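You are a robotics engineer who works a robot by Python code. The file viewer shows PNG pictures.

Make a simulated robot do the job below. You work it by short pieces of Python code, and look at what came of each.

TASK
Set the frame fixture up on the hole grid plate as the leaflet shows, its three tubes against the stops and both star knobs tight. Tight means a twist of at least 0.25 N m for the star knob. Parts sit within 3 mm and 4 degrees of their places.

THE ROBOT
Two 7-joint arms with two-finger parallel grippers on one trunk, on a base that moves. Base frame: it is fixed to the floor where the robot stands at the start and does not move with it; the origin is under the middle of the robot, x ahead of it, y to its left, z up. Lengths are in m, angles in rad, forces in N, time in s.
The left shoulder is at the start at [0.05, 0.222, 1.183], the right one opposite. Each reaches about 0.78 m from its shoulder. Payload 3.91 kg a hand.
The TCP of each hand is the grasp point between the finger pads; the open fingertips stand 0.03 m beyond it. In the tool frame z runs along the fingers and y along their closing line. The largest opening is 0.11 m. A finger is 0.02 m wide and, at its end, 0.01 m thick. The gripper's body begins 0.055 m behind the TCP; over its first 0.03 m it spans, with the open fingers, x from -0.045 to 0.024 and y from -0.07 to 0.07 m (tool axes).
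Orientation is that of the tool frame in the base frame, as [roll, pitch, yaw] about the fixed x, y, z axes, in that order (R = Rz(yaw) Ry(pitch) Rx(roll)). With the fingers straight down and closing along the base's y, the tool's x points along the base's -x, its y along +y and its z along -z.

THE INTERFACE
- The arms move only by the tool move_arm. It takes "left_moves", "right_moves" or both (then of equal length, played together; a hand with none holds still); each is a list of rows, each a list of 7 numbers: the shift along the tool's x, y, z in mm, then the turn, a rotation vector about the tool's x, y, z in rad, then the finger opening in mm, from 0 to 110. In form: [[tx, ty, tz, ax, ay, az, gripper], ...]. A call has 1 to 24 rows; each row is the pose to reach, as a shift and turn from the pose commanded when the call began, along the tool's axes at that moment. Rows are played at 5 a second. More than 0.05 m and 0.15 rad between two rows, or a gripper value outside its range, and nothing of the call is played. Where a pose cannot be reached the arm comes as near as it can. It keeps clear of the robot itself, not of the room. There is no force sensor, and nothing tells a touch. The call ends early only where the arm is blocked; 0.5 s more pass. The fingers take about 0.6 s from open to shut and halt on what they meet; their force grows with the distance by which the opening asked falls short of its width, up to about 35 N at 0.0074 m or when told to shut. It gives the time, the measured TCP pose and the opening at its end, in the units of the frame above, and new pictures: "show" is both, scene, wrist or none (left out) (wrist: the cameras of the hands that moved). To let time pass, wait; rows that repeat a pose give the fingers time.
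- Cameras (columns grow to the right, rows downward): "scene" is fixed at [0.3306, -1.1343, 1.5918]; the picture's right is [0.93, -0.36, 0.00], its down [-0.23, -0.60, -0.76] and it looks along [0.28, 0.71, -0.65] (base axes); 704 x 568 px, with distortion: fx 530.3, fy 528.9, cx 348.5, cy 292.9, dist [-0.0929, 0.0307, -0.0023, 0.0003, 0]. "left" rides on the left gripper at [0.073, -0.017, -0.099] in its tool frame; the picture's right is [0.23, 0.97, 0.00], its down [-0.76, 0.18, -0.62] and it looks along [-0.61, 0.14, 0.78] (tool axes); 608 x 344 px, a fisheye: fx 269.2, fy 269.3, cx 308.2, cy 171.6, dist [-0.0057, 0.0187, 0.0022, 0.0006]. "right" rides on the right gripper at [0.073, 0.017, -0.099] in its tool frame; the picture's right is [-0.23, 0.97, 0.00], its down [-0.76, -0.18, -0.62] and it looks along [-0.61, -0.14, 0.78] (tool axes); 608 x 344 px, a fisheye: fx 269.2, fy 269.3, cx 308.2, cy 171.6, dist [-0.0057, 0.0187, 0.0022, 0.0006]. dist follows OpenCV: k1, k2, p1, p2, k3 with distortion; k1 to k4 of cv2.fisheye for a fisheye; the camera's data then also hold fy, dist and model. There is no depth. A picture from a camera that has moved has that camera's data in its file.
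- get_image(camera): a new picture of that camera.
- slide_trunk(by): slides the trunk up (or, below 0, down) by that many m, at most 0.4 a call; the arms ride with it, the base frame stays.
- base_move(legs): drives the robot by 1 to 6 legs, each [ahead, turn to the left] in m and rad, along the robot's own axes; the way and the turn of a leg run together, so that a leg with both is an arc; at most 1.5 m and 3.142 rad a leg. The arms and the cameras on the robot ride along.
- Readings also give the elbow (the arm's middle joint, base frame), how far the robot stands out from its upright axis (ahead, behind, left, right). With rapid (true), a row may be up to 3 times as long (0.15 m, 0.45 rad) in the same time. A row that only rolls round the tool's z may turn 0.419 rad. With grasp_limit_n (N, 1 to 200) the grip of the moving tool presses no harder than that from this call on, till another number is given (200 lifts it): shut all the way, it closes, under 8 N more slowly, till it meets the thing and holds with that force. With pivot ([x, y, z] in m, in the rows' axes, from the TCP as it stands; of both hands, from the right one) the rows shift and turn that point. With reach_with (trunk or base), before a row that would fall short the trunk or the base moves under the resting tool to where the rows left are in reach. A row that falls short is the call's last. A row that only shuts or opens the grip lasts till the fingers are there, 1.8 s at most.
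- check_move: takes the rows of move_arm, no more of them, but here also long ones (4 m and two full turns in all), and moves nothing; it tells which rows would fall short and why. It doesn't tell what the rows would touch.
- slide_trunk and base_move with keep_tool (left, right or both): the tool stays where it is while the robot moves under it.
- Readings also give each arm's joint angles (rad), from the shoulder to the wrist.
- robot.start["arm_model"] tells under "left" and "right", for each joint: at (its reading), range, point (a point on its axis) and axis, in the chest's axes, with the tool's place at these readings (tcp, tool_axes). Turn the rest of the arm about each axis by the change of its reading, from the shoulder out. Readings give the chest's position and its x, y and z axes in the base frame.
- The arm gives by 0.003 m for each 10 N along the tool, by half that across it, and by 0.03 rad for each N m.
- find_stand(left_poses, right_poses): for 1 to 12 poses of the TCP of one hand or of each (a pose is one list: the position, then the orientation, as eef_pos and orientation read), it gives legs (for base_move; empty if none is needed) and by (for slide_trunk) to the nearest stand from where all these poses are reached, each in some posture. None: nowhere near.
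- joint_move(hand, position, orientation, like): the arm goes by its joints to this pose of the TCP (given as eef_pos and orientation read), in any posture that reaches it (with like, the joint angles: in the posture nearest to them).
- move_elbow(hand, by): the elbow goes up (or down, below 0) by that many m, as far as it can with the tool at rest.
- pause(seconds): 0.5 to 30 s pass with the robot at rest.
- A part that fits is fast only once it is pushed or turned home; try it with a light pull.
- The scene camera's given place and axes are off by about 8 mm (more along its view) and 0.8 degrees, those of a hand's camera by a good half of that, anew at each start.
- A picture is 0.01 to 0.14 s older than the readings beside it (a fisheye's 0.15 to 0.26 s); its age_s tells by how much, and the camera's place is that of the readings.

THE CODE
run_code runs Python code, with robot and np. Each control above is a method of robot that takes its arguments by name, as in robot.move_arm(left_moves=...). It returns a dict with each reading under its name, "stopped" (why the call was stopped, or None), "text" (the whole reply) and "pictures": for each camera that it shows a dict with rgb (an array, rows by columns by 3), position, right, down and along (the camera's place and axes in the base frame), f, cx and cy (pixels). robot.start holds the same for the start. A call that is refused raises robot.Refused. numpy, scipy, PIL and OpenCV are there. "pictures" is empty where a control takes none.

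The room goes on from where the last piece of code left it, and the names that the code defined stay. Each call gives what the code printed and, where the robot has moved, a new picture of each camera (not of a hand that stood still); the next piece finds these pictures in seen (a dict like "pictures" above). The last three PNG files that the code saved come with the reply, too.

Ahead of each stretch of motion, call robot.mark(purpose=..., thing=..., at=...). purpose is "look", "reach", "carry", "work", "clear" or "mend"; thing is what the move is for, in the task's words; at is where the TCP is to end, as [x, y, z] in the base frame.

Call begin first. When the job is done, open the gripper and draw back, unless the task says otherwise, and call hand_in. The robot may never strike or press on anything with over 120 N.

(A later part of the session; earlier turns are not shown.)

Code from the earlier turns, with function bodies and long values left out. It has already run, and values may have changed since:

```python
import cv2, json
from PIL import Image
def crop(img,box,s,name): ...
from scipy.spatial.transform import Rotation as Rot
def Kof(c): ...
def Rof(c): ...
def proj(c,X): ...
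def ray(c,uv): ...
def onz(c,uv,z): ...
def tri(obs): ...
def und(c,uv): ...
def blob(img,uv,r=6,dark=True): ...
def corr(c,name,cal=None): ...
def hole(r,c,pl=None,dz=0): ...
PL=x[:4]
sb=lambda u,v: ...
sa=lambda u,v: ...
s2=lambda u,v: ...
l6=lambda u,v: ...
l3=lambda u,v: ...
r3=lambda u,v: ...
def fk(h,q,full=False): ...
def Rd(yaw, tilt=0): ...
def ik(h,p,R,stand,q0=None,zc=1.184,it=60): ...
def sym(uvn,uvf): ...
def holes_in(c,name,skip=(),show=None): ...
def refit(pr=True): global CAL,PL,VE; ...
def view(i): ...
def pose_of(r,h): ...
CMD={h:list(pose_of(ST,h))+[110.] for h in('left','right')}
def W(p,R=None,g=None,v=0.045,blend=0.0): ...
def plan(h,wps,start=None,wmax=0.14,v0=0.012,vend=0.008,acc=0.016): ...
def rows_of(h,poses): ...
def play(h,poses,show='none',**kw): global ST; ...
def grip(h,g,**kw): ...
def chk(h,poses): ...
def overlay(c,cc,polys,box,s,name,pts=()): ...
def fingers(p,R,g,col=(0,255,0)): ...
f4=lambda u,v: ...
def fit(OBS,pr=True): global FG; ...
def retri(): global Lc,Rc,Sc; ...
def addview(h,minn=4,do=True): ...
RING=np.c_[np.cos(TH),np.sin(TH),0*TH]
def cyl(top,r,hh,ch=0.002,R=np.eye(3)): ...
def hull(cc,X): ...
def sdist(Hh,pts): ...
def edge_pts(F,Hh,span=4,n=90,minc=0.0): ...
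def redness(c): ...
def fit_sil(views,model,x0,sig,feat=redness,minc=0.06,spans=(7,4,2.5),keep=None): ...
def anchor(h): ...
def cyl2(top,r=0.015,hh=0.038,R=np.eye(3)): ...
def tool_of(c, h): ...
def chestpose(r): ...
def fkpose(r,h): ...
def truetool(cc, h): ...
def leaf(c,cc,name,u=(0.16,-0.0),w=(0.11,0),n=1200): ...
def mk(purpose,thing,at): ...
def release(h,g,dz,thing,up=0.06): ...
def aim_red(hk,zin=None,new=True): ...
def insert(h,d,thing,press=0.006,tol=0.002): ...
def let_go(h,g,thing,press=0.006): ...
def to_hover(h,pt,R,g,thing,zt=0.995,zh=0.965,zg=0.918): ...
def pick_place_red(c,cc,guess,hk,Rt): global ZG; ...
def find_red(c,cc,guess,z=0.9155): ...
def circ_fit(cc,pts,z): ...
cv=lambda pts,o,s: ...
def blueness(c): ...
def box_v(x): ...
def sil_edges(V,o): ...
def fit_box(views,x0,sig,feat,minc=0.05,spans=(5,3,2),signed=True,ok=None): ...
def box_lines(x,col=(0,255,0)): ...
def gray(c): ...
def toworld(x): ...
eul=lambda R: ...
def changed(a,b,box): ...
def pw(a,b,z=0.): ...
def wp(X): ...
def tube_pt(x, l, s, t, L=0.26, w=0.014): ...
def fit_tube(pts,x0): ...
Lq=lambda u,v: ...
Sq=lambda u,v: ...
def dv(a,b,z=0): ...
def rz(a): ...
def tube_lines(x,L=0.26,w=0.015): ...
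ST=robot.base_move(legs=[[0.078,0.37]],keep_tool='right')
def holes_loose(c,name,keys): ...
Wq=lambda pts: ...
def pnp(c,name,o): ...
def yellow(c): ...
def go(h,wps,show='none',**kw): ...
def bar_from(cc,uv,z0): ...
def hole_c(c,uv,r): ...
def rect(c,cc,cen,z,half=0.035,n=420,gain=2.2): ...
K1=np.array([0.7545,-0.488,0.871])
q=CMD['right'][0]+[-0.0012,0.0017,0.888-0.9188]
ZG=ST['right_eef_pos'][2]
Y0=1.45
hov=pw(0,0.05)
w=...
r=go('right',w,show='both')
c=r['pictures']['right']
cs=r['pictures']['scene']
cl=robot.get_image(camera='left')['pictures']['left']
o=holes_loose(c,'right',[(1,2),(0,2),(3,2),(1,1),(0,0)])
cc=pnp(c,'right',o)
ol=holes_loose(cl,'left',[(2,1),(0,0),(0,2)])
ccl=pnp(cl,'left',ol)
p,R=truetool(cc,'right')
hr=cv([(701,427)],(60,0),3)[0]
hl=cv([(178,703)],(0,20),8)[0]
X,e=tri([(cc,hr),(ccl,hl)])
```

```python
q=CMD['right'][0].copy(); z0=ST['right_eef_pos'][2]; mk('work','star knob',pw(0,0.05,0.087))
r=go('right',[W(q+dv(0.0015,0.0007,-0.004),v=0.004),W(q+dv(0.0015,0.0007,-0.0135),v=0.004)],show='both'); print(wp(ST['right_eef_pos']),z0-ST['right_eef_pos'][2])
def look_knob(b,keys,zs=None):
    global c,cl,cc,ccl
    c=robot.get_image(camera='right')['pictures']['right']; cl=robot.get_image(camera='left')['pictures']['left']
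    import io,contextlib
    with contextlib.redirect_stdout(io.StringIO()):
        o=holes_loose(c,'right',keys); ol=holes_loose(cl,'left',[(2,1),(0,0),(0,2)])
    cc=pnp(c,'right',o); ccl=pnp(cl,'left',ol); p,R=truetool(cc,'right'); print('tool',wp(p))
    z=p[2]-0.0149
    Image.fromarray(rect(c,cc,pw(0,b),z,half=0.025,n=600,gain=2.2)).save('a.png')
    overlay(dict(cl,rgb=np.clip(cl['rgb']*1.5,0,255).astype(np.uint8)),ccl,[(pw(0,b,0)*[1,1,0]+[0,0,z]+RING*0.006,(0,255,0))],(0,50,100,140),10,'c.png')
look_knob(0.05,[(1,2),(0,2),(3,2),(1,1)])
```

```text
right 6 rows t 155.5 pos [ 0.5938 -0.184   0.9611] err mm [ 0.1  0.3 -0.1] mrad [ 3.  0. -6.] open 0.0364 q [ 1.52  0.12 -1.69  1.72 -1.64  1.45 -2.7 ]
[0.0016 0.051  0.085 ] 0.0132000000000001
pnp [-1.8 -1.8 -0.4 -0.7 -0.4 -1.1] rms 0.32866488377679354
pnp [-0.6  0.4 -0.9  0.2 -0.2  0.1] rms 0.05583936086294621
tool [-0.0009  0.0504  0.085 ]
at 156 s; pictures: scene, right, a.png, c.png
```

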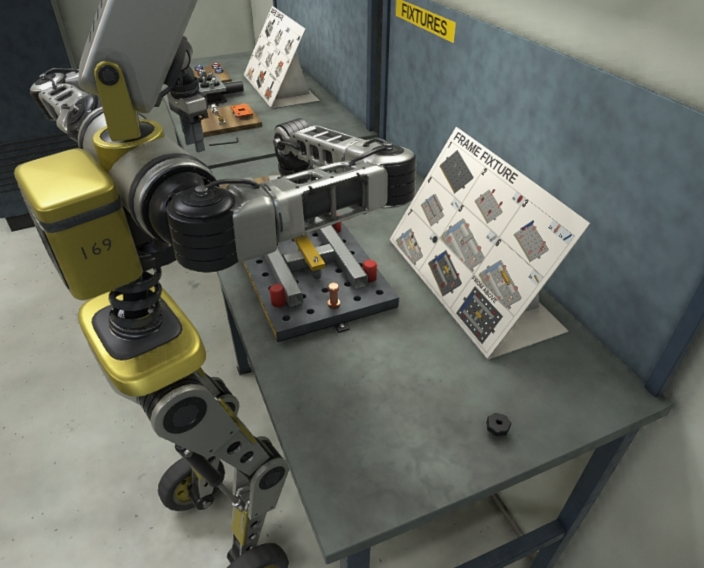

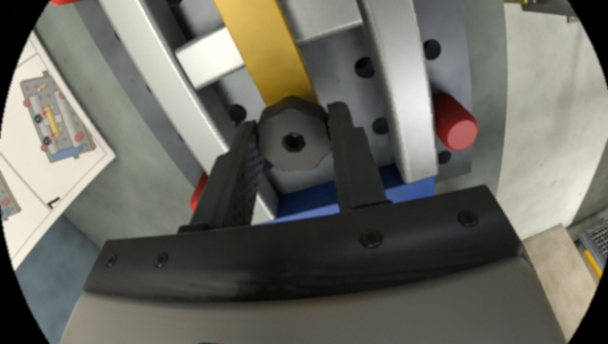

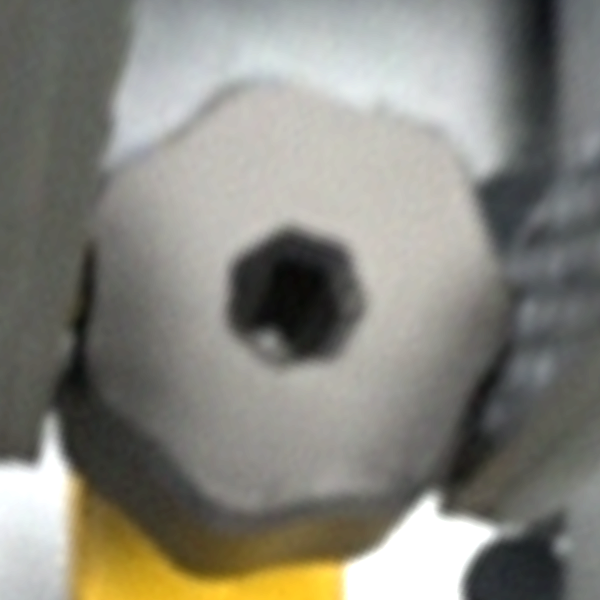

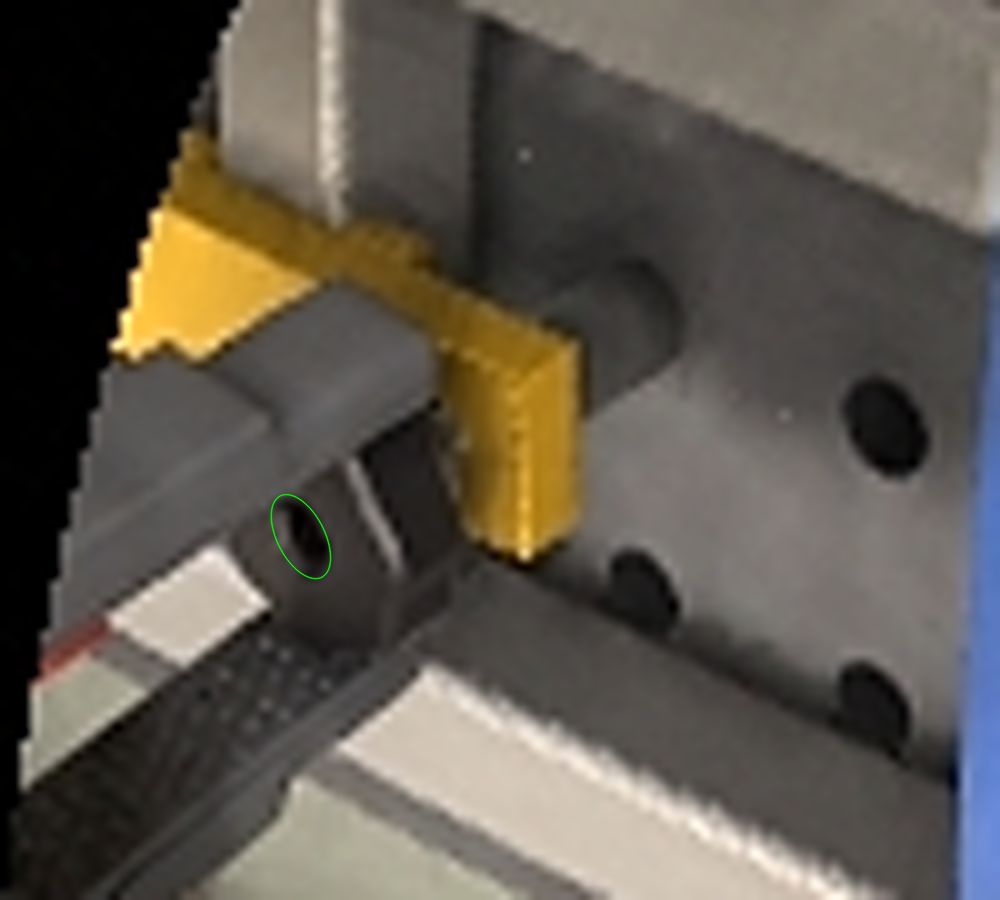

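```python
AX={'p':CMD['right'][0].copy(),'yaw':Y0}
def twist(dyaw,dz,step=0.3,show='none',g=0.,**kw):
    n=int(np.ceil(abs(dyaw)/step)); p0=CMD['right'][0].copy(); y0=AX['yaw']; ps=[]
    for k in range(1,n+1): ps.append([p0+[0,0,dz*k/n],Rd(y0+dyaw*k/n),g])
    AX['yaw']=y0+dyaw
    return play('right',ps,show,**kw)
q=CMD['right'][0].copy()
play('right',[[q+[0,0,-0.002],CMD['right'][1],0.],[q+[0,0,-0.004],CMD['right'][1],0.]]); print(wp(ST['right_eef_pos']))
r=twist(-1.5,-0.0003,show='both'); print(wp(ST['right_eef_pos']))
c=robot.get_image(camera='right')['pictures']['right']; cl=robot.get_image(camera='left')['pictures']['left']
crop(np.clip(c['rgb']*1.8,0,255).astype(np.uint8),(235,80,355,200),6,'a.png')
overlay(dict(cl,rgb=np.clip(cl['rgb']*1.5,0,255).astype(np.uint8)),ccl,[(pw(0,0.05,0.066)+RING*0.006,(0,255,0))],(0,50,100,140),10,'c.png')
```

```text
right 2 rows t 156.1 pos [ 0.5938 -0.184   0.9611] err mm [0.1 0.3 3.9] mrad [ 3. -1. -6.] open 0.0364 q [ 1.52  0.12 -1.69  1.71 -1.64  1.45 -2.7 ]
[0.0016 0.051  0.085 ]
right 5 rows t 157.5 pos [ 0.5939 -0.1839  0.9608] err mm [0.2 0.4 3.9] mrad [-2. -2.  6.] open 0.0364 q [ 1.48  0.12 -1.66  1.7  -1.67  1.49 -1.22]
[0.0017 0.0511 0.0847]
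at 158 s; pictures: scene, right, a.png, c.png
```

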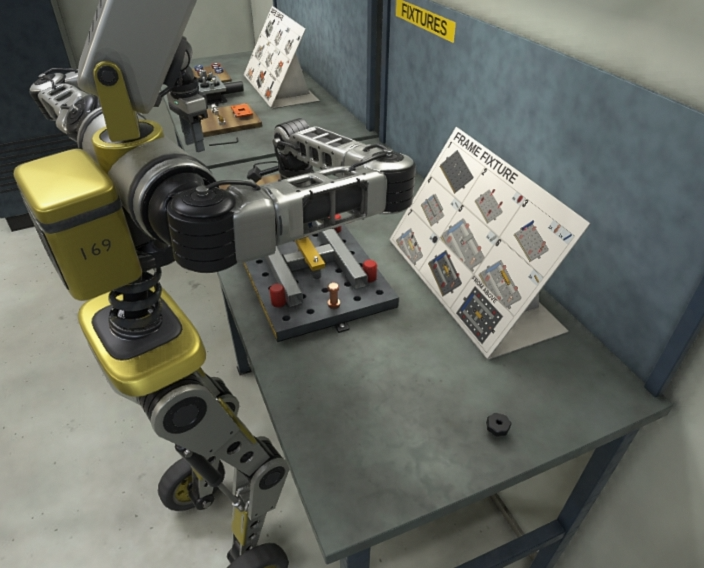

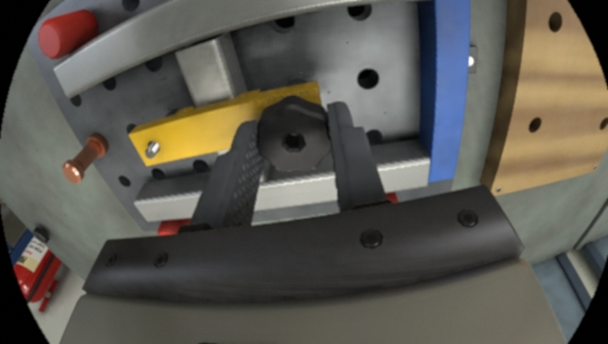

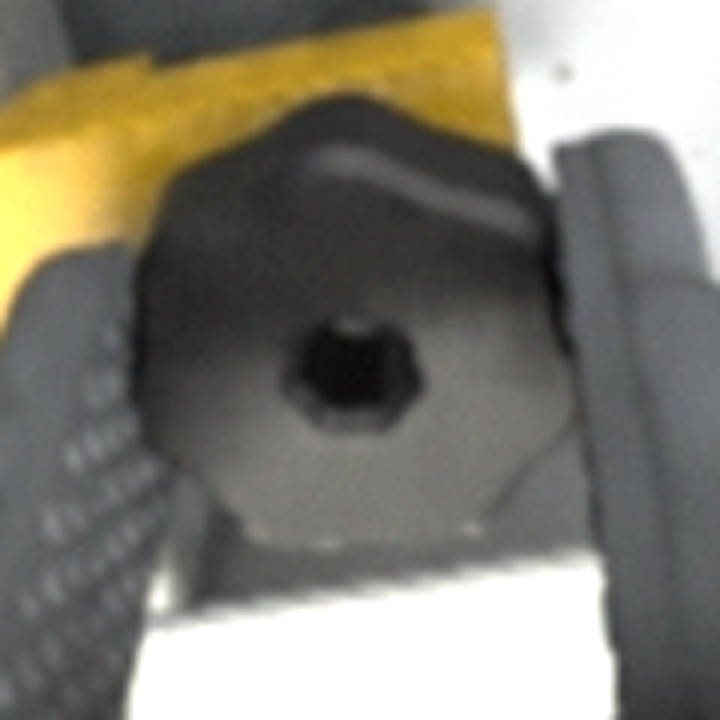

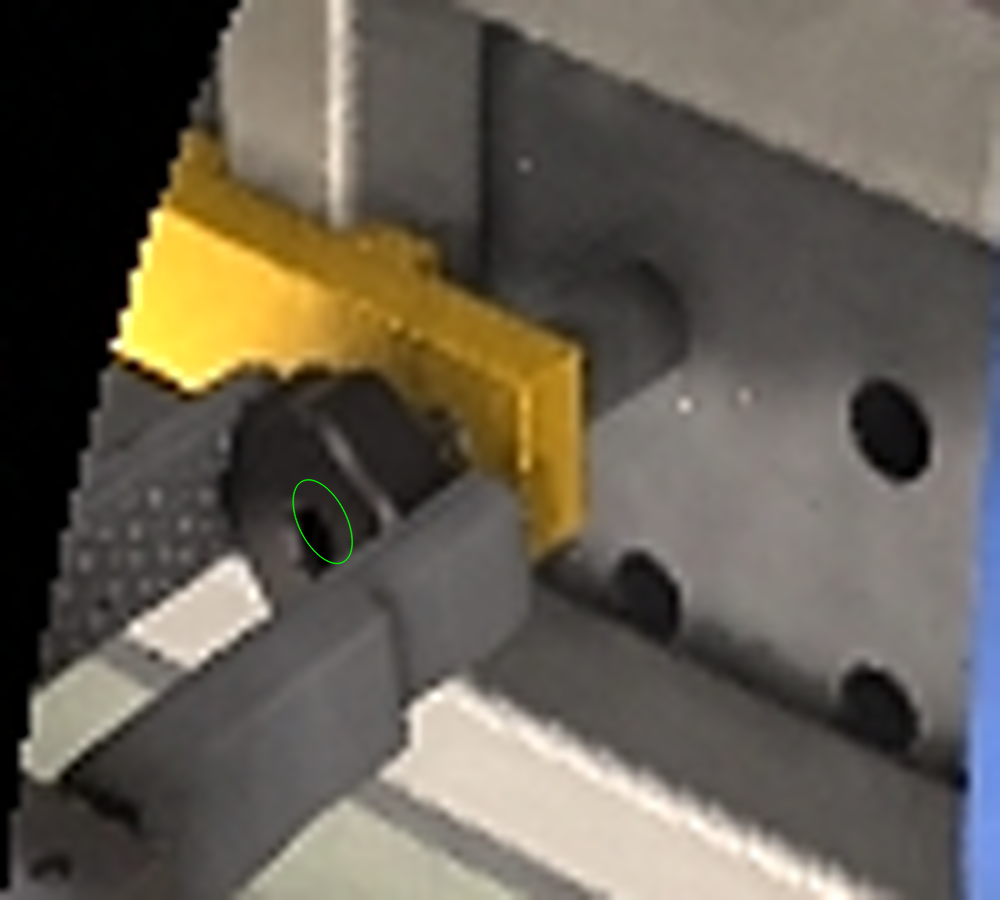

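```python
PITCH=0.00125; LOBE=2*np.pi/7
def status(): print('   z',ST['right_eef_pos'][2],'yaw lag mrad',round(Rot.from_matrix(pose_of(ST,'right')[1]@CMD['right'][1].T).as_rotvec()[2]*1000),'open',ST['right_opening'])
def rewind(n=6):
    p=CMD['right'][0].copy(); y0=AX['yaw']; d=n*LOBE; m=int(np.ceil(d/0.41))
    ps=[[p,Rd(y0),50.],[p,Rd(y0),50.]]+[[p,Rd(y0+d*k/m),50.] for k in range(1,m+1)]
    AX['yaw']=y0+d; play('right',ps); grip('right',0)
twist(-4.0,+0.0025-PITCH*4/6.283,step=0.38,grasp_limit_n=22); status()
rewind(); status()
r=twist(-6*LOBE,-PITCH*6/7,step=0.38,show='both'); status()
c=robot.get_image(camera='right')['pictures']['right']; cl=robot.get_image(camera='left')['pictures']['left']
crop(np.clip(c['rgb']*1.8,0,255).astype(np.uint8),(235,80,355,200),6,'a.png')
overlay(dict(cl,rgb=np.clip(cl['rgb']*1.5,0,255).astype(np.uint8)),ccl,[(pw(0,0.05,0.066)+RING*0.006,(0,255,0))],(0,50,100,140),10,'c.png')
```

```text
right 11 rows t 160.3 pos [ 0.592  -0.1826  0.9612] err mm [-1.7  1.7  2.6] mrad [4. 1. 0.] open 0.0364 q [ 1.44  0.13 -1.6   1.71 -1.71  1.54  2.78]
   z 0.9612 yaw lag mrad 0 open 0.0364
right 16 rows t 164.1 pos [ 0.5945 -0.184   0.9605] err mm [0.8 0.3 1.9] mrad [ 2.  1. -1.] open 0.0505 q [ 1.54  0.12 -1.72  1.71 -1.62  1.42 -2.59]
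right 1 rows t 165.2 pos [ 0.5935 -0.1831  0.959 ] err mm [-0.2  1.2  0.4] mrad [3. 3. 1.] open 0.0365 q [ 1.54  0.12 -1.72  1.71 -1.62  1.42 -2.6 ]
   z 0.959 yaw lag mrad 1 open 0.0365
right 15 rows t 168.6 pos [ 0.5926 -0.1846  0.9586] err mm [-1.1 -0.3  1.1] mrad [ 4.  4. -2.] open 0.0365 q [ 1.44  0.13 -1.61  1.71 -1.7   1.53  2.79]
   z 0.9586 yaw lag mrad -2 open 0.0365
at 169 s; pictures: scene, right, a.png, c.png
```

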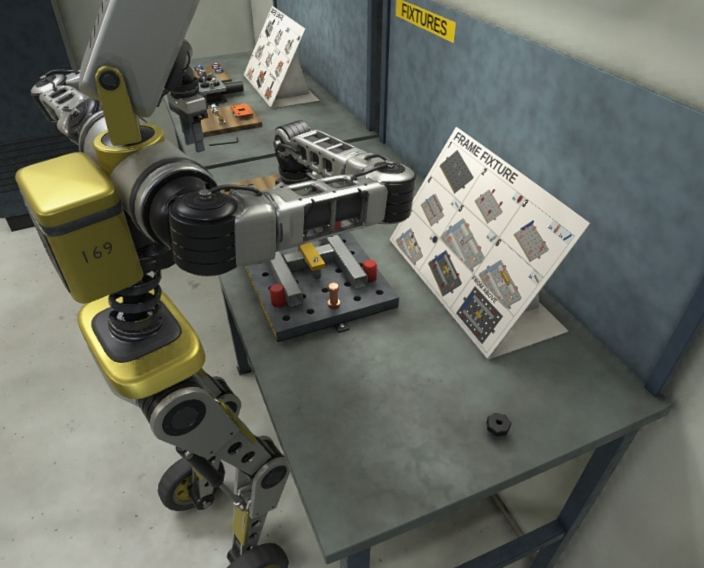

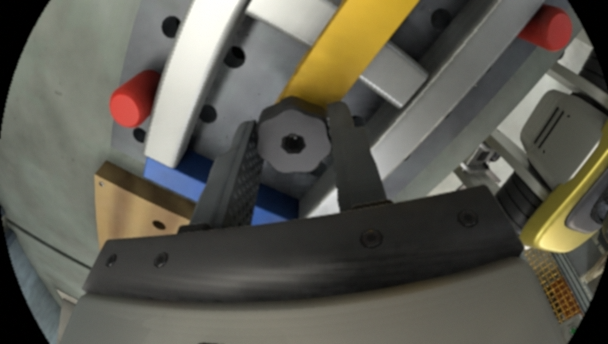

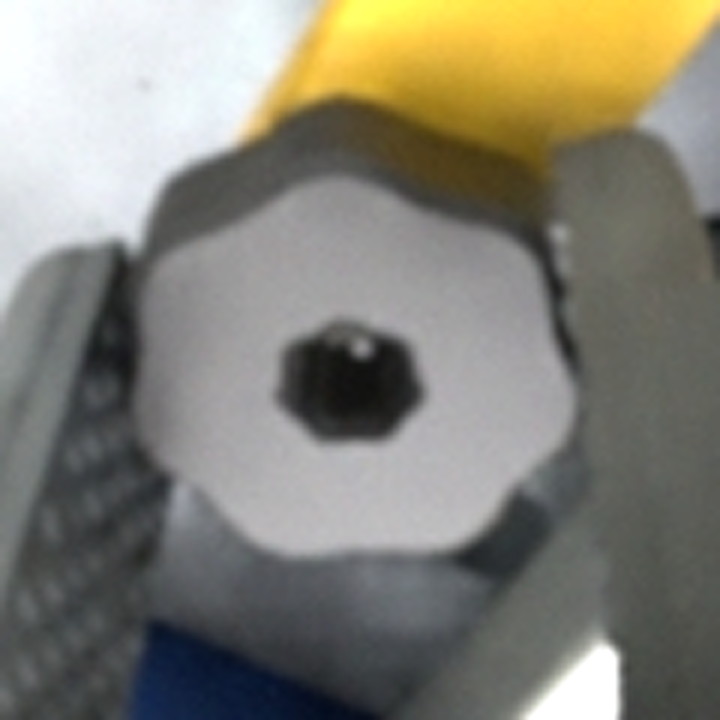

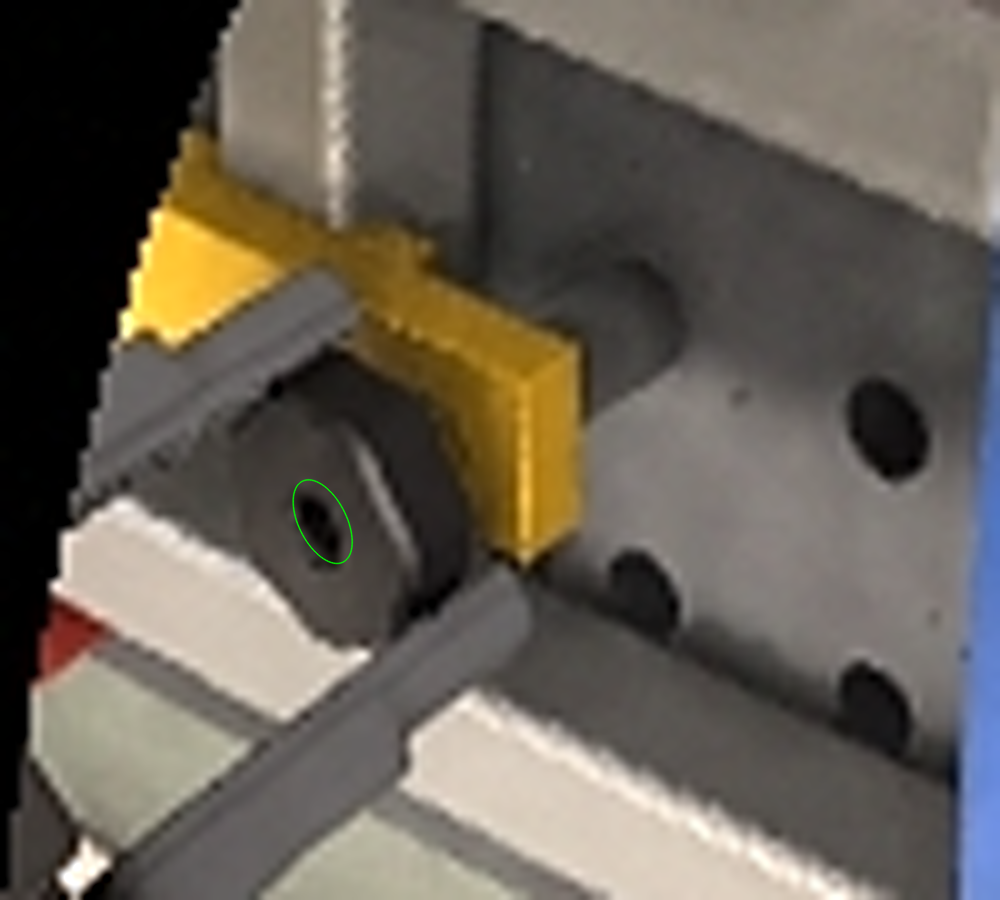

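```python
def lag(): return Rot.from_matrix(pose_of(ST,'right')[1]@CMD['right'][1].T).as_rotvec()[2]
def stroke(parts=(2,2,2)):
    for n in parts:
        twist(-n*LOBE,-PITCH*n/7,step=0.31); status()
        if lag()>0.016: return True
    return False
rewind(); status(); tight=stroke(); print('tight',tight)
c=robot.get_image(camera='right')['pictures']['right']; cl=robot.get_image(camera='left')['pictures']['left']
crop(np.clip(c['rgb']*1.8,0,255).astype(np.uint8),(235,80,355,200),6,'a.png')
overlay(dict(cl,rgb=np.clip(cl['rgb']*1.5,0,255).astype(np.uint8)),ccl,[(pw(0,0.05,0.066)+RING*0.006,(0,255,0))],(0,50,100,140),10,'c.png')
```

```text
right 16 rows t 172.5 pos [ 0.5941 -0.185   0.9572] err mm [ 0.4 -0.7 -0.3] mrad [4. 1. 5.] open 0.0503 q [ 1.54  0.12 -1.71  1.71 -1.61  1.43 -2.6 ]
right 1 rows t 173.6 pos [ 0.5927 -0.1851  0.9579] err mm [-1.  -0.8  0.4] mrad [4. 2. 0.] open 0.0366 q [ 1.54  0.12 -1.71  1.71 -1.61  1.43 -2.59]
   z 0.9579 yaw lag mrad 0 open 0.0366
right 6 rows t 175.2 pos [ 0.5927 -0.185   0.9576] err mm [-1.  -0.7  0.4] mrad [ 5. -0.  0.] open 0.0366 q [ 1.53  0.12 -1.7   1.71 -1.63  1.44 -0.8 ]
   z 0.9576 yaw lag mrad 0 open 0.0366
right 6 rows t 176.8 pos [ 0.5924 -0.183   0.9573] err mm [-1.3  1.3  0.5] mrad [ 2. -1.  1.] open 0.0365 q [ 1.49  0.12 -1.66  1.71 -1.67  1.49  0.99]
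   z 0.9573 yaw lag mrad 1 open 0.0365
right 6 rows t 178.4 pos [ 0.5924 -0.1831  0.9569] err mm [-1.3  1.2  0.4] mrad [ 0. -0. -3.] open 0.0365 q [ 1.44  0.12 -1.61  1.71 -1.71  1.53  2.79]
   z 0.9569 yaw lag mrad -3 open 0.0365
tight False
at 178 s; pictures: scene, a.png, c.png
```

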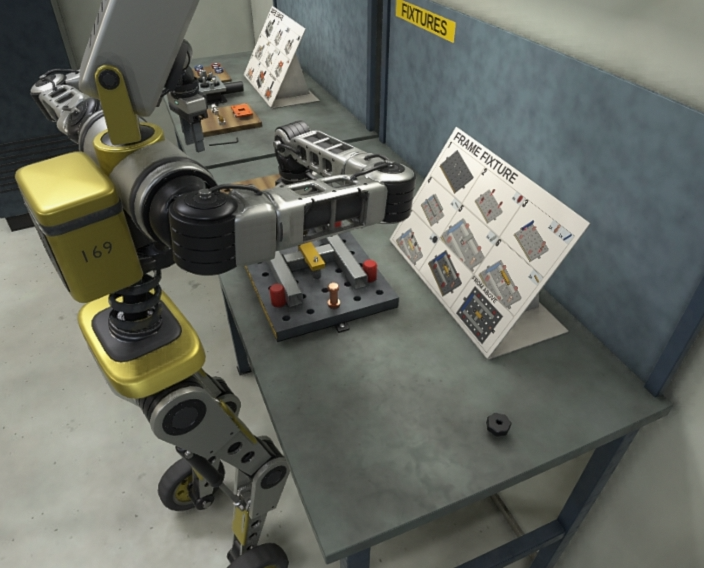

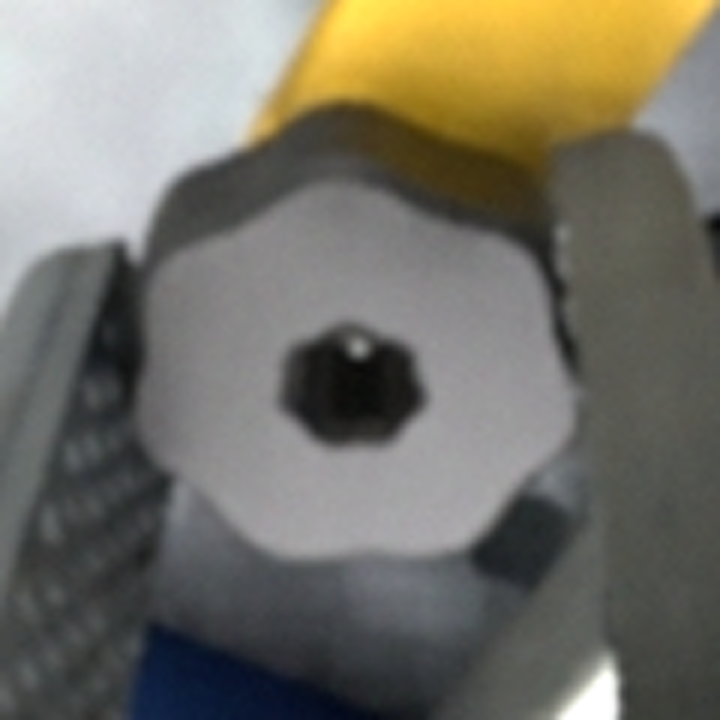

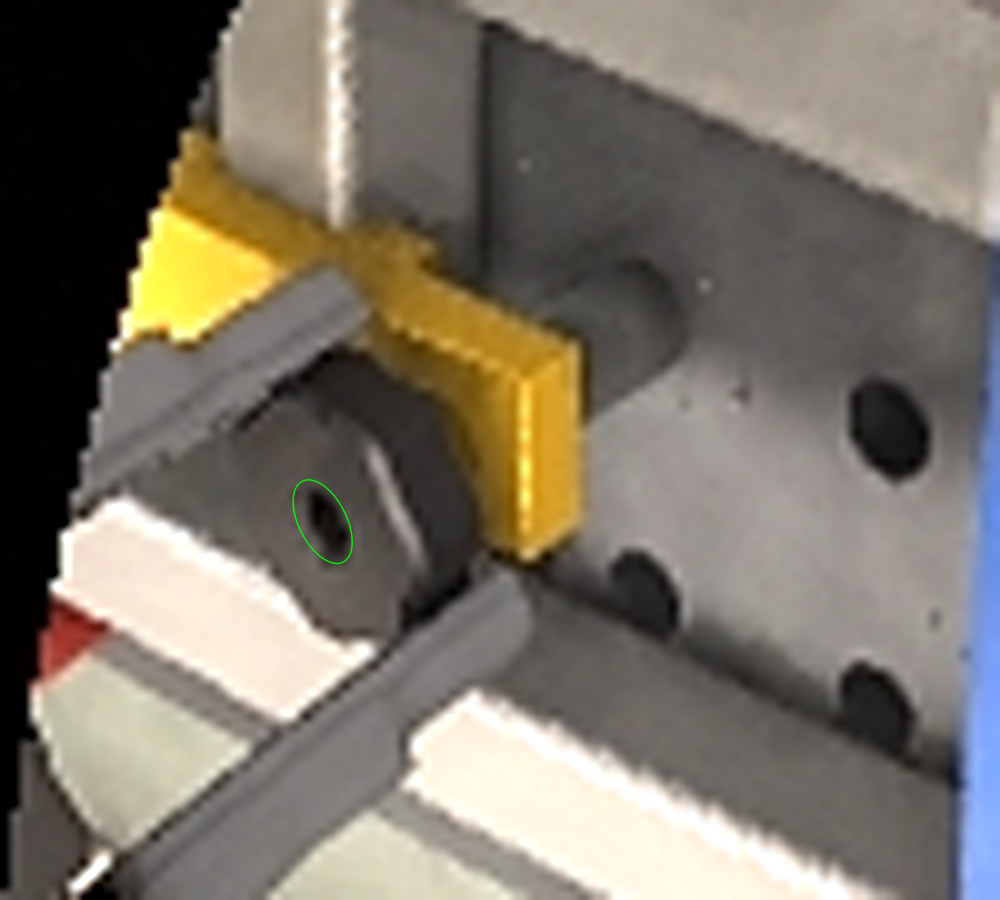

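```python
rewind(); status(); tight=stroke((1,1,1,1,1,1)); print('tight',tight,AX['yaw'])
c=robot.get_image(camera='right')['pictures']['right']; cl=robot.get_image(camera='left')['pictures']['left']
crop(np.clip(c['rgb']*1.8,0,255).astype(np.uint8),(235,80,355,200),6,'a.png')
overlay(dict(cl,rgb=np.clip(cl['rgb']*1.5,0,255).astype(np.uint8)),ccl,[(pw(0,0.05,0.066)+RING*0.006,(0,255,0))],(0,50,100,140),10,'c.png')
```

```text
right 16 rows t 182.3 pos [ 0.5935 -0.1849  0.9568] err mm [-0.2 -0.6  0.3] mrad [2. 2. 3.] open 0.0503 q [ 1.54  0.11 -1.72  1.7  -1.61  1.42 -2.6 ]
right 1 rows t 183.0 pos [ 0.593  -0.1848  0.9568] err mm [-0.7 -0.5  0.3] mrad [ 1.  3. -1.] open 0.0366 q [ 1.54  0.11 -1.72  1.71 -1.61  1.42 -2.6 ]
   z 0.9568 yaw lag mrad -1 open 0.0366
right 3 rows t 184.1 pos [ 0.5932 -0.1851  0.9566] err mm [-0.5 -0.8  0.3] mrad [ 4.  2. -1.] open 0.0363 q [ 1.53  0.12 -1.7   1.71 -1.63  1.44 -1.7 ]
   z 0.9566 yaw lag mrad -1 open 0.0363
right 3 rows t 185.1 pos [ 0.5932 -0.1854  0.9565] err mm [-0.5 -1.1  0.4] mrad [4. 2. 3.] open 0.0363 q [ 1.52  0.12 -1.69  1.71 -1.64  1.45 -0.8 ]
   z 0.9565 yaw lag mrad 3 open 0.0363
right 3 rows t 186.1 pos [ 0.5936 -0.1834  0.9555] err mm [-0.1  0.9 -0.4] mrad [ 2. -2. -4.] open 0.0363 q [ 1.5   0.12 -1.67  1.71 -1.66  1.47  0.1 ]
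   z 0.9555 yaw lag mrad -4 open 0.0363
right 3 rows t 187.0 pos [ 0.5933 -0.1833  0.9553] err mm [-0.4  1.  -0.4] mrad [ 1. -2.  2.] open 0.0363 q [ 1.5   0.12 -1.67  1.71 -1.66  1.47  1.  ]
   z 0.9553 yaw lag mrad 2 open 0.0363
right 3 rows t 188.1 pos [ 0.5931 -0.1829  0.9551] err mm [-0.6  1.4 -0.5] mrad [-1. -1.  1.] open 0.0363 q [ 1.48  0.12 -1.65  1.71 -1.68  1.5   1.89]
   z 0.9551 yaw lag mrad 1 open 0.0363
right 3 rows t 189.0 pos [ 0.5924 -0.1841  0.9552] err mm [-1.3  0.2 -0.2] mrad [ 3. -0.  2.] open 0.0363 q [ 1.44  0.12 -1.62  1.71 -1.7   1.53  2.78]
   z 0.9552 yaw lag mrad 2 open 0.0363
tight False -4.05
at 189 s; pictures: scene, a.png, c.png
```

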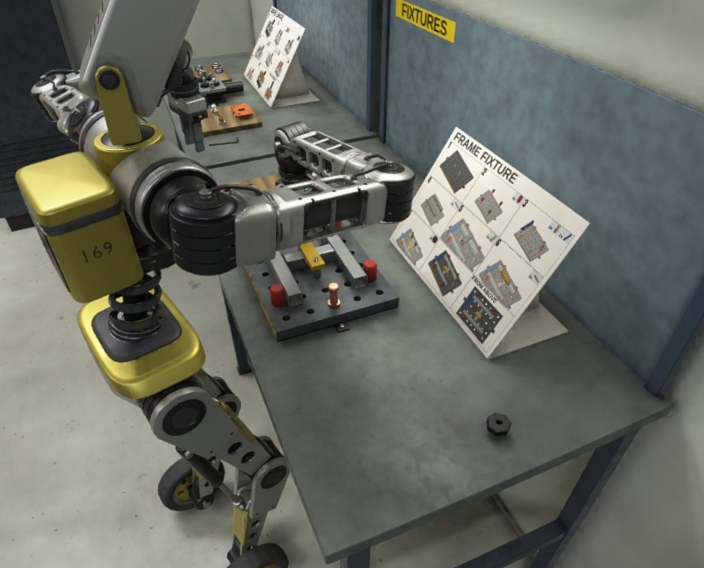

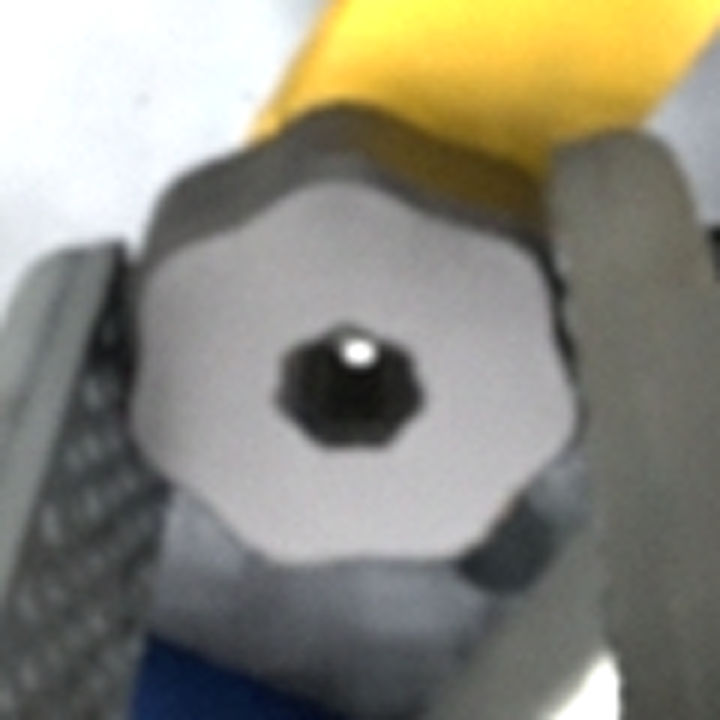

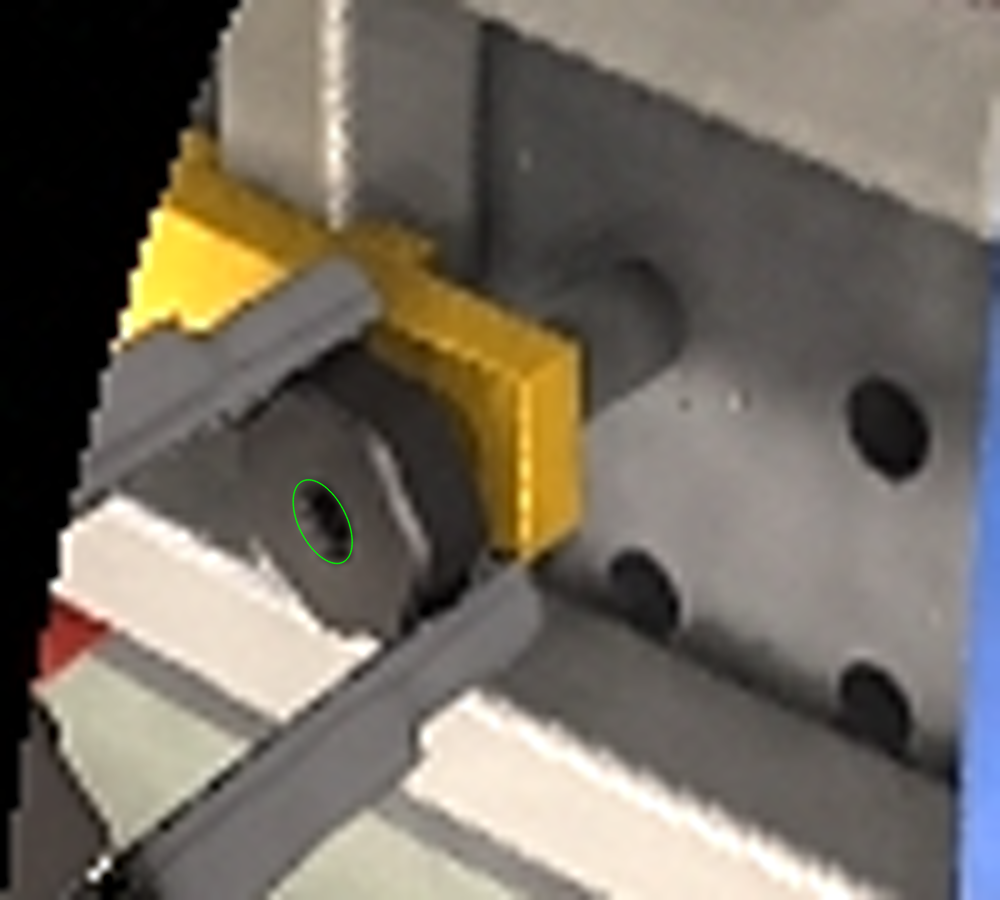

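```python
def phase(c):
    cc=corr(c,'right'); p,R=truetool(cc,'right'); g=c['rgb'].astype(np.float32).mean(2)
    n=160; gx,gy=np.meshgrid(np.linspace(-.024,.024,n),np.linspace(-.024,.024,n))
    uv=proj(cc,p+np.c_[gx.ravel(),gy.ravel(),np.full(n*n,0.0145)]@R.T).astype(np.float32)
    im=cv2.remap(c['rgb'],uv[:,0].reshape(n,n),uv[:,1].reshape(n,n),cv2.INTER_CUBIC).astype(float)
    return cv2.resize(np.clip(im*170/np.percentile(im[50:110,50:110],80),0,255).astype(np.uint8),None,fx=2,fy=2)
def stroke(parts):
    ims=[phase(robot.get_image(camera='right')['pictures']['right'])]; t=False
    for n in parts:
        twist(-n*LOBE,-PITCH*n/7,step=0.31); status(); ims.append(phase(robot.get_image(camera='right')['pictures']['right']))
        if lag()>0.012 or ST['right_opening']>0.0372: t=True; break
    Image.fromarray(np.hstack(ims)).save('a.png'); return t
rewind(); status(); tight=stroke((1.5,1.5)); print('tight',tight,AX['yaw'])
cl=robot.get_image(camera='left')['pictures']['left']
overlay(dict(cl,rgb=np.clip(cl['rgb']*1.5,0,255).astype(np.uint8)),ccl,[(pw(0,0.05,0.066)+RING*0.006,(0,255,0))],(0,50,100,140),10,'c.png')
```

```text
right 16 rows t 192.9 pos [ 0.5939 -0.185   0.9548] err mm [ 0.2 -0.7 -0.6] mrad [-1. -3.  4.] open 0.0506 q [ 1.55  0.12 -1.72  1.71 -1.62  1.42 -2.6 ]
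right 1 rows t 194.0 pos [ 0.593  -0.1841  0.9547] err mm [-0.7  0.2 -0.7] mrad [ 2.  2. -2.] open 0.0364 q [ 1.54  0.11 -1.72  1.71 -1.62  1.42 -2.59]
   z 0.9547 yaw lag mrad -2 open 0.0364
right 5 rows t 195.4 pos [ 0.5928 -0.1839  0.9544] err mm [-0.9  0.4 -0.7] mrad [ 4. -1. -1.] open 0.0361 q [ 1.52  0.12 -1.7   1.71 -1.64  1.44 -1.24]
   z 0.9544 yaw lag mrad -1 open 0.0361
right 5 rows t 196.8 pos [ 0.5929 -0.1837  0.9542] err mm [-0.8  0.6 -0.7] mrad [ 1. -1. -2.] open 0.0361 q [ 1.53  0.12 -1.69  1.71 -1.63  1.46  0.1 ]
   z 0.9542 yaw lag mrad -2 open 0.0361
tight False -1.3572062969230343
at 197 s; pictures: scene, right, a.png, c.png
```

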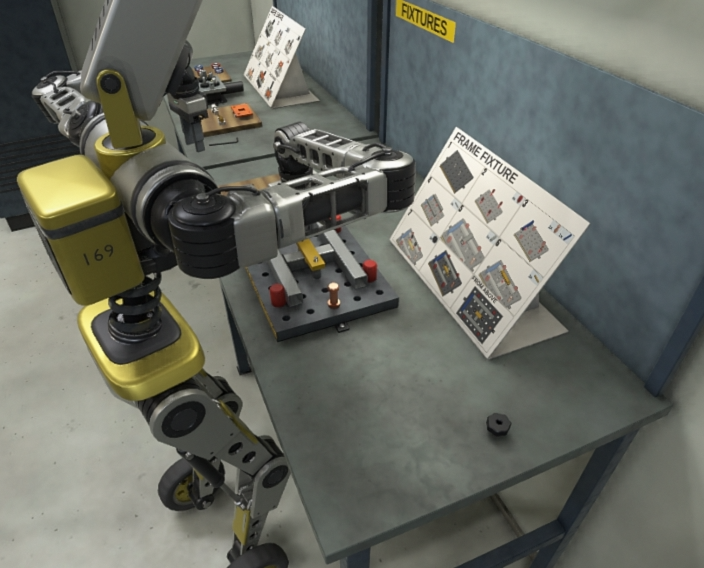

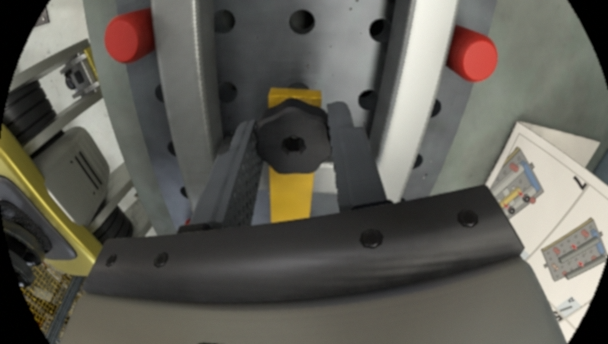

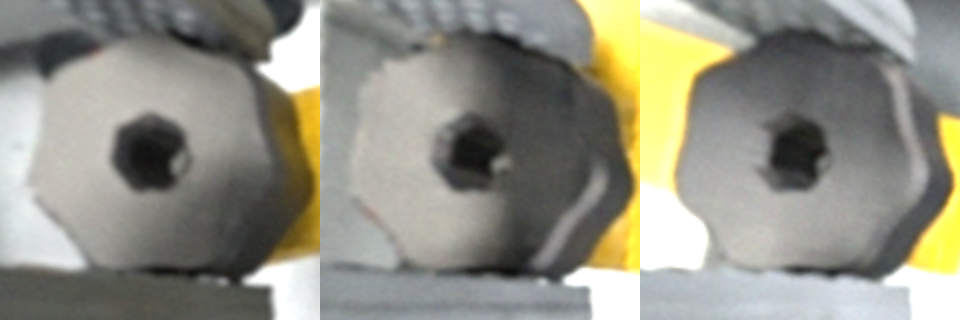

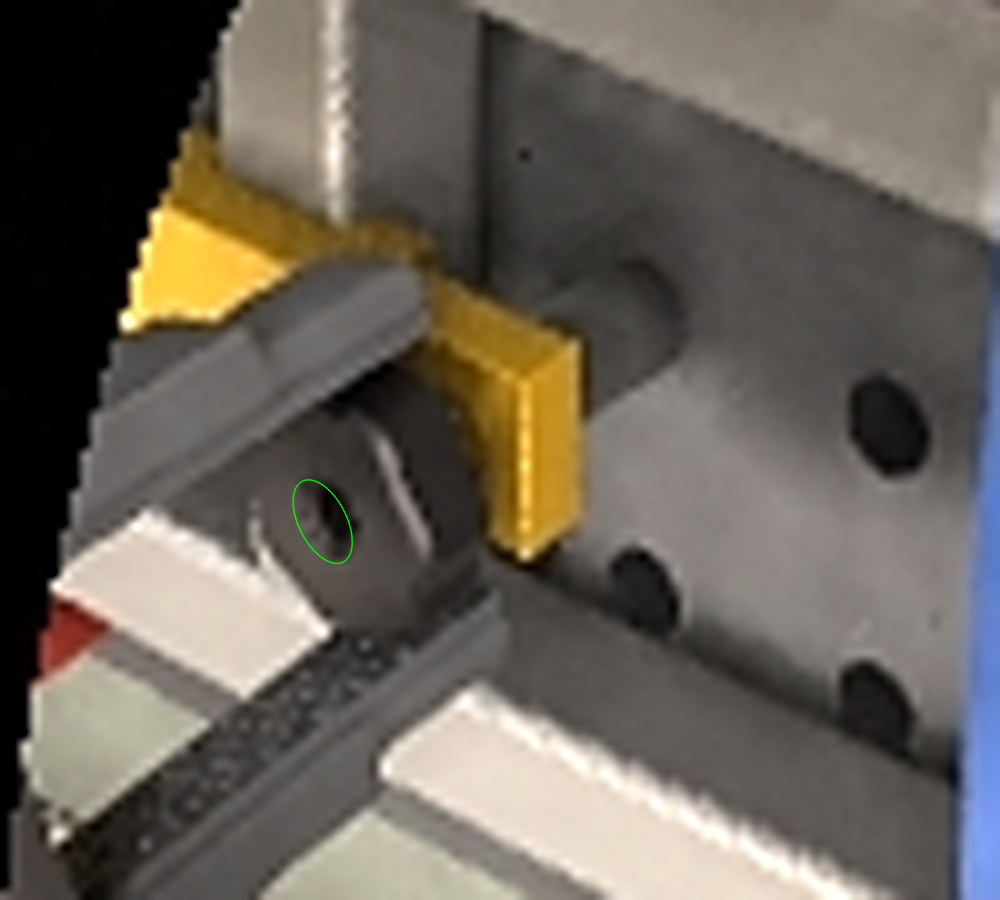

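```python
tight=stroke((1.5,1.5)); print('tight',tight,AX['yaw'])
cl=robot.get_image(camera='left')['pictures']['left']
overlay(dict(cl,rgb=np.clip(cl['rgb']*1.5,0,255).astype(np.uint8)),ccl,[(pw(0,0.05,0.066)+RING*0.006,(0,255,0))],(0,50,100,140),10,'c.png')
```

```text
right 5 rows t 198.2 pos [ 0.5919 -0.1831  0.9544] err mm [-1.8  1.2 -0.2] mrad [-1. -0.  7.] open 0.0361 q [ 1.5   0.12 -1.66  1.71 -1.66  1.49  1.44]
   z 0.9544 yaw lag mrad 7 open 0.0361
right 5 rows t 199.7 pos [ 0.5943 -0.1844  0.9537] err mm [ 0.6 -0.1 -0.6] mrad [-2.  1. 14.] open 0.0367 q [ 1.46  0.12 -1.62  1.71 -1.69  1.53  2.77]
   z 0.9537 yaw lag mrad 14 open 0.0367
tight True -4.05
at 200 s; pictures: scene, right, a.png, c.png
```

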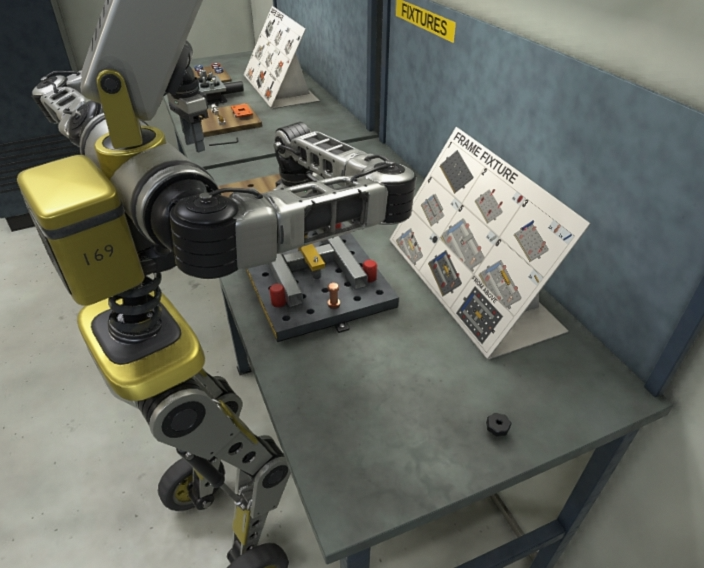

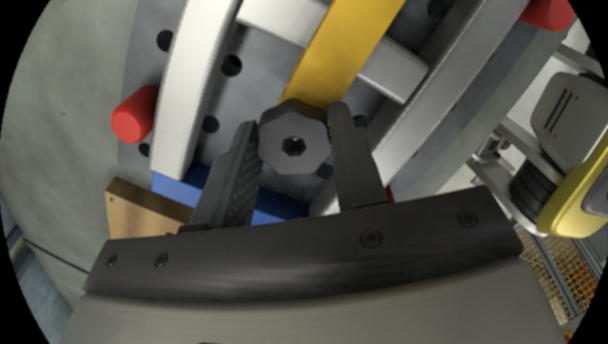

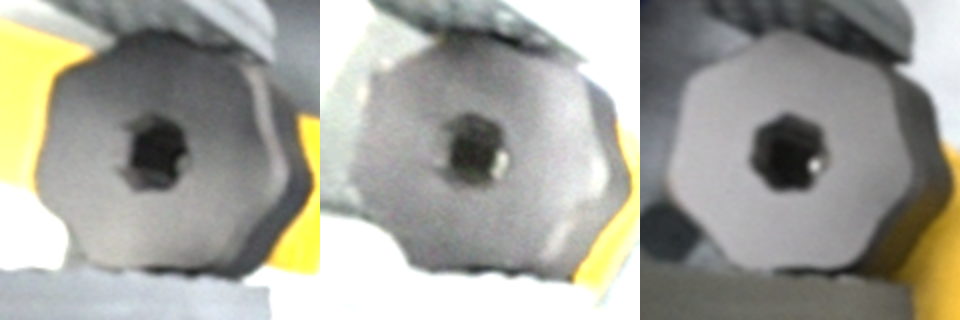

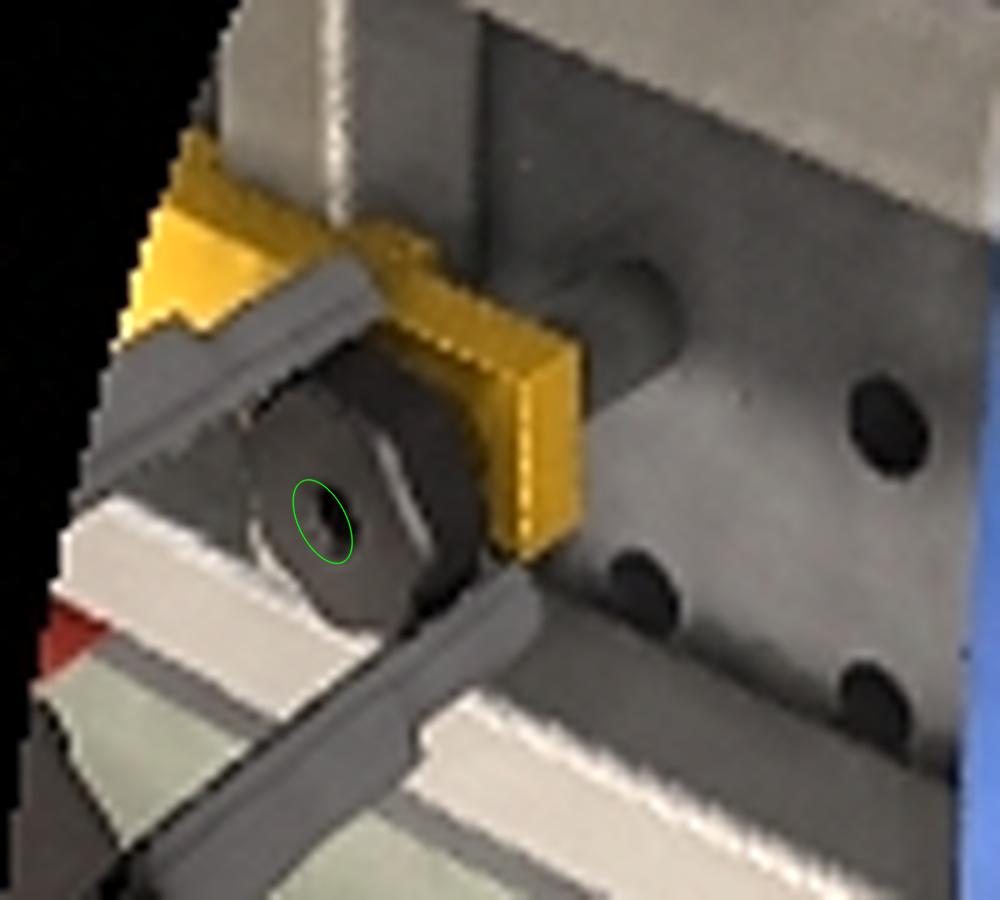

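```python
ims=[phase(robot.get_image(camera='right')['pictures']['right'])]
p=CMD['right'][0].copy(); y0=AX['yaw']; AX['yaw']=y0-0.14
play('right',[[p,Rd(y0),0.],[p,Rd(y0-0.07),0.],[p,Rd(y0-0.14),0.],[p,Rd(y0-0.14),0.]],grasp_limit_n=200); status()
ims.append(phase(robot.get_image(camera='right')['pictures']['right'])); Image.fromarray(np.hstack(ims)).save('a.png')
print(ST['text'])
```

```text
right 4 rows t 200.7 pos [ 0.5943 -0.1845  0.9536] err mm [ 0.6 -0.2 -0.7] mrad [-3.  0. 23.] open 0.0364 q [ 1.47  0.12 -1.63  1.71 -1.68  1.52  2.9 ]
   z 0.9536 yaw lag mrad 23 open 0.0364
time: 200.7
left_eef_pos: [0.4293, 0.1234, 1.0605]
left_orientation: [3.136, 0.004, -2.839]
left_opening: 0.0457
left_joint angles: [2.255, 1.693, -1.986, 2.218, -1.477, 1.827, -2.567]
left_elbow: [0.159, 0.1799, 1.1779]
right_eef_pos: [0.5943, -0.1845, 0.9536]
right_orientation: [3.14, -0.002, -1.025]
right_opening: 0.0364
right_joint angles: [1.47, 0.122, -1.627, 1.71, -1.679, 1.52, 2.904]
right_elbow: [0.6611, -0.4634, 1.1635]
right joints allow a turn about the tool's z of: [0.0, -5.934]
trunk travel left (down, up): [-0.436, 0.046]
robot x, y, heading: [0.2656, -0.3297, 0.283]
stands out: [0.419, 0.293, 0.582, 0.293]
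chest position: [0.2617, -0.3324, 1.1929]
chest axes: [[0.9601, 0.2796, 0.0002], [-0.2796, 0.9601, 0.0001], [-0.0002, -0.0001, 1.0]]
at 201 s; pictures: scene, right, a.png
```

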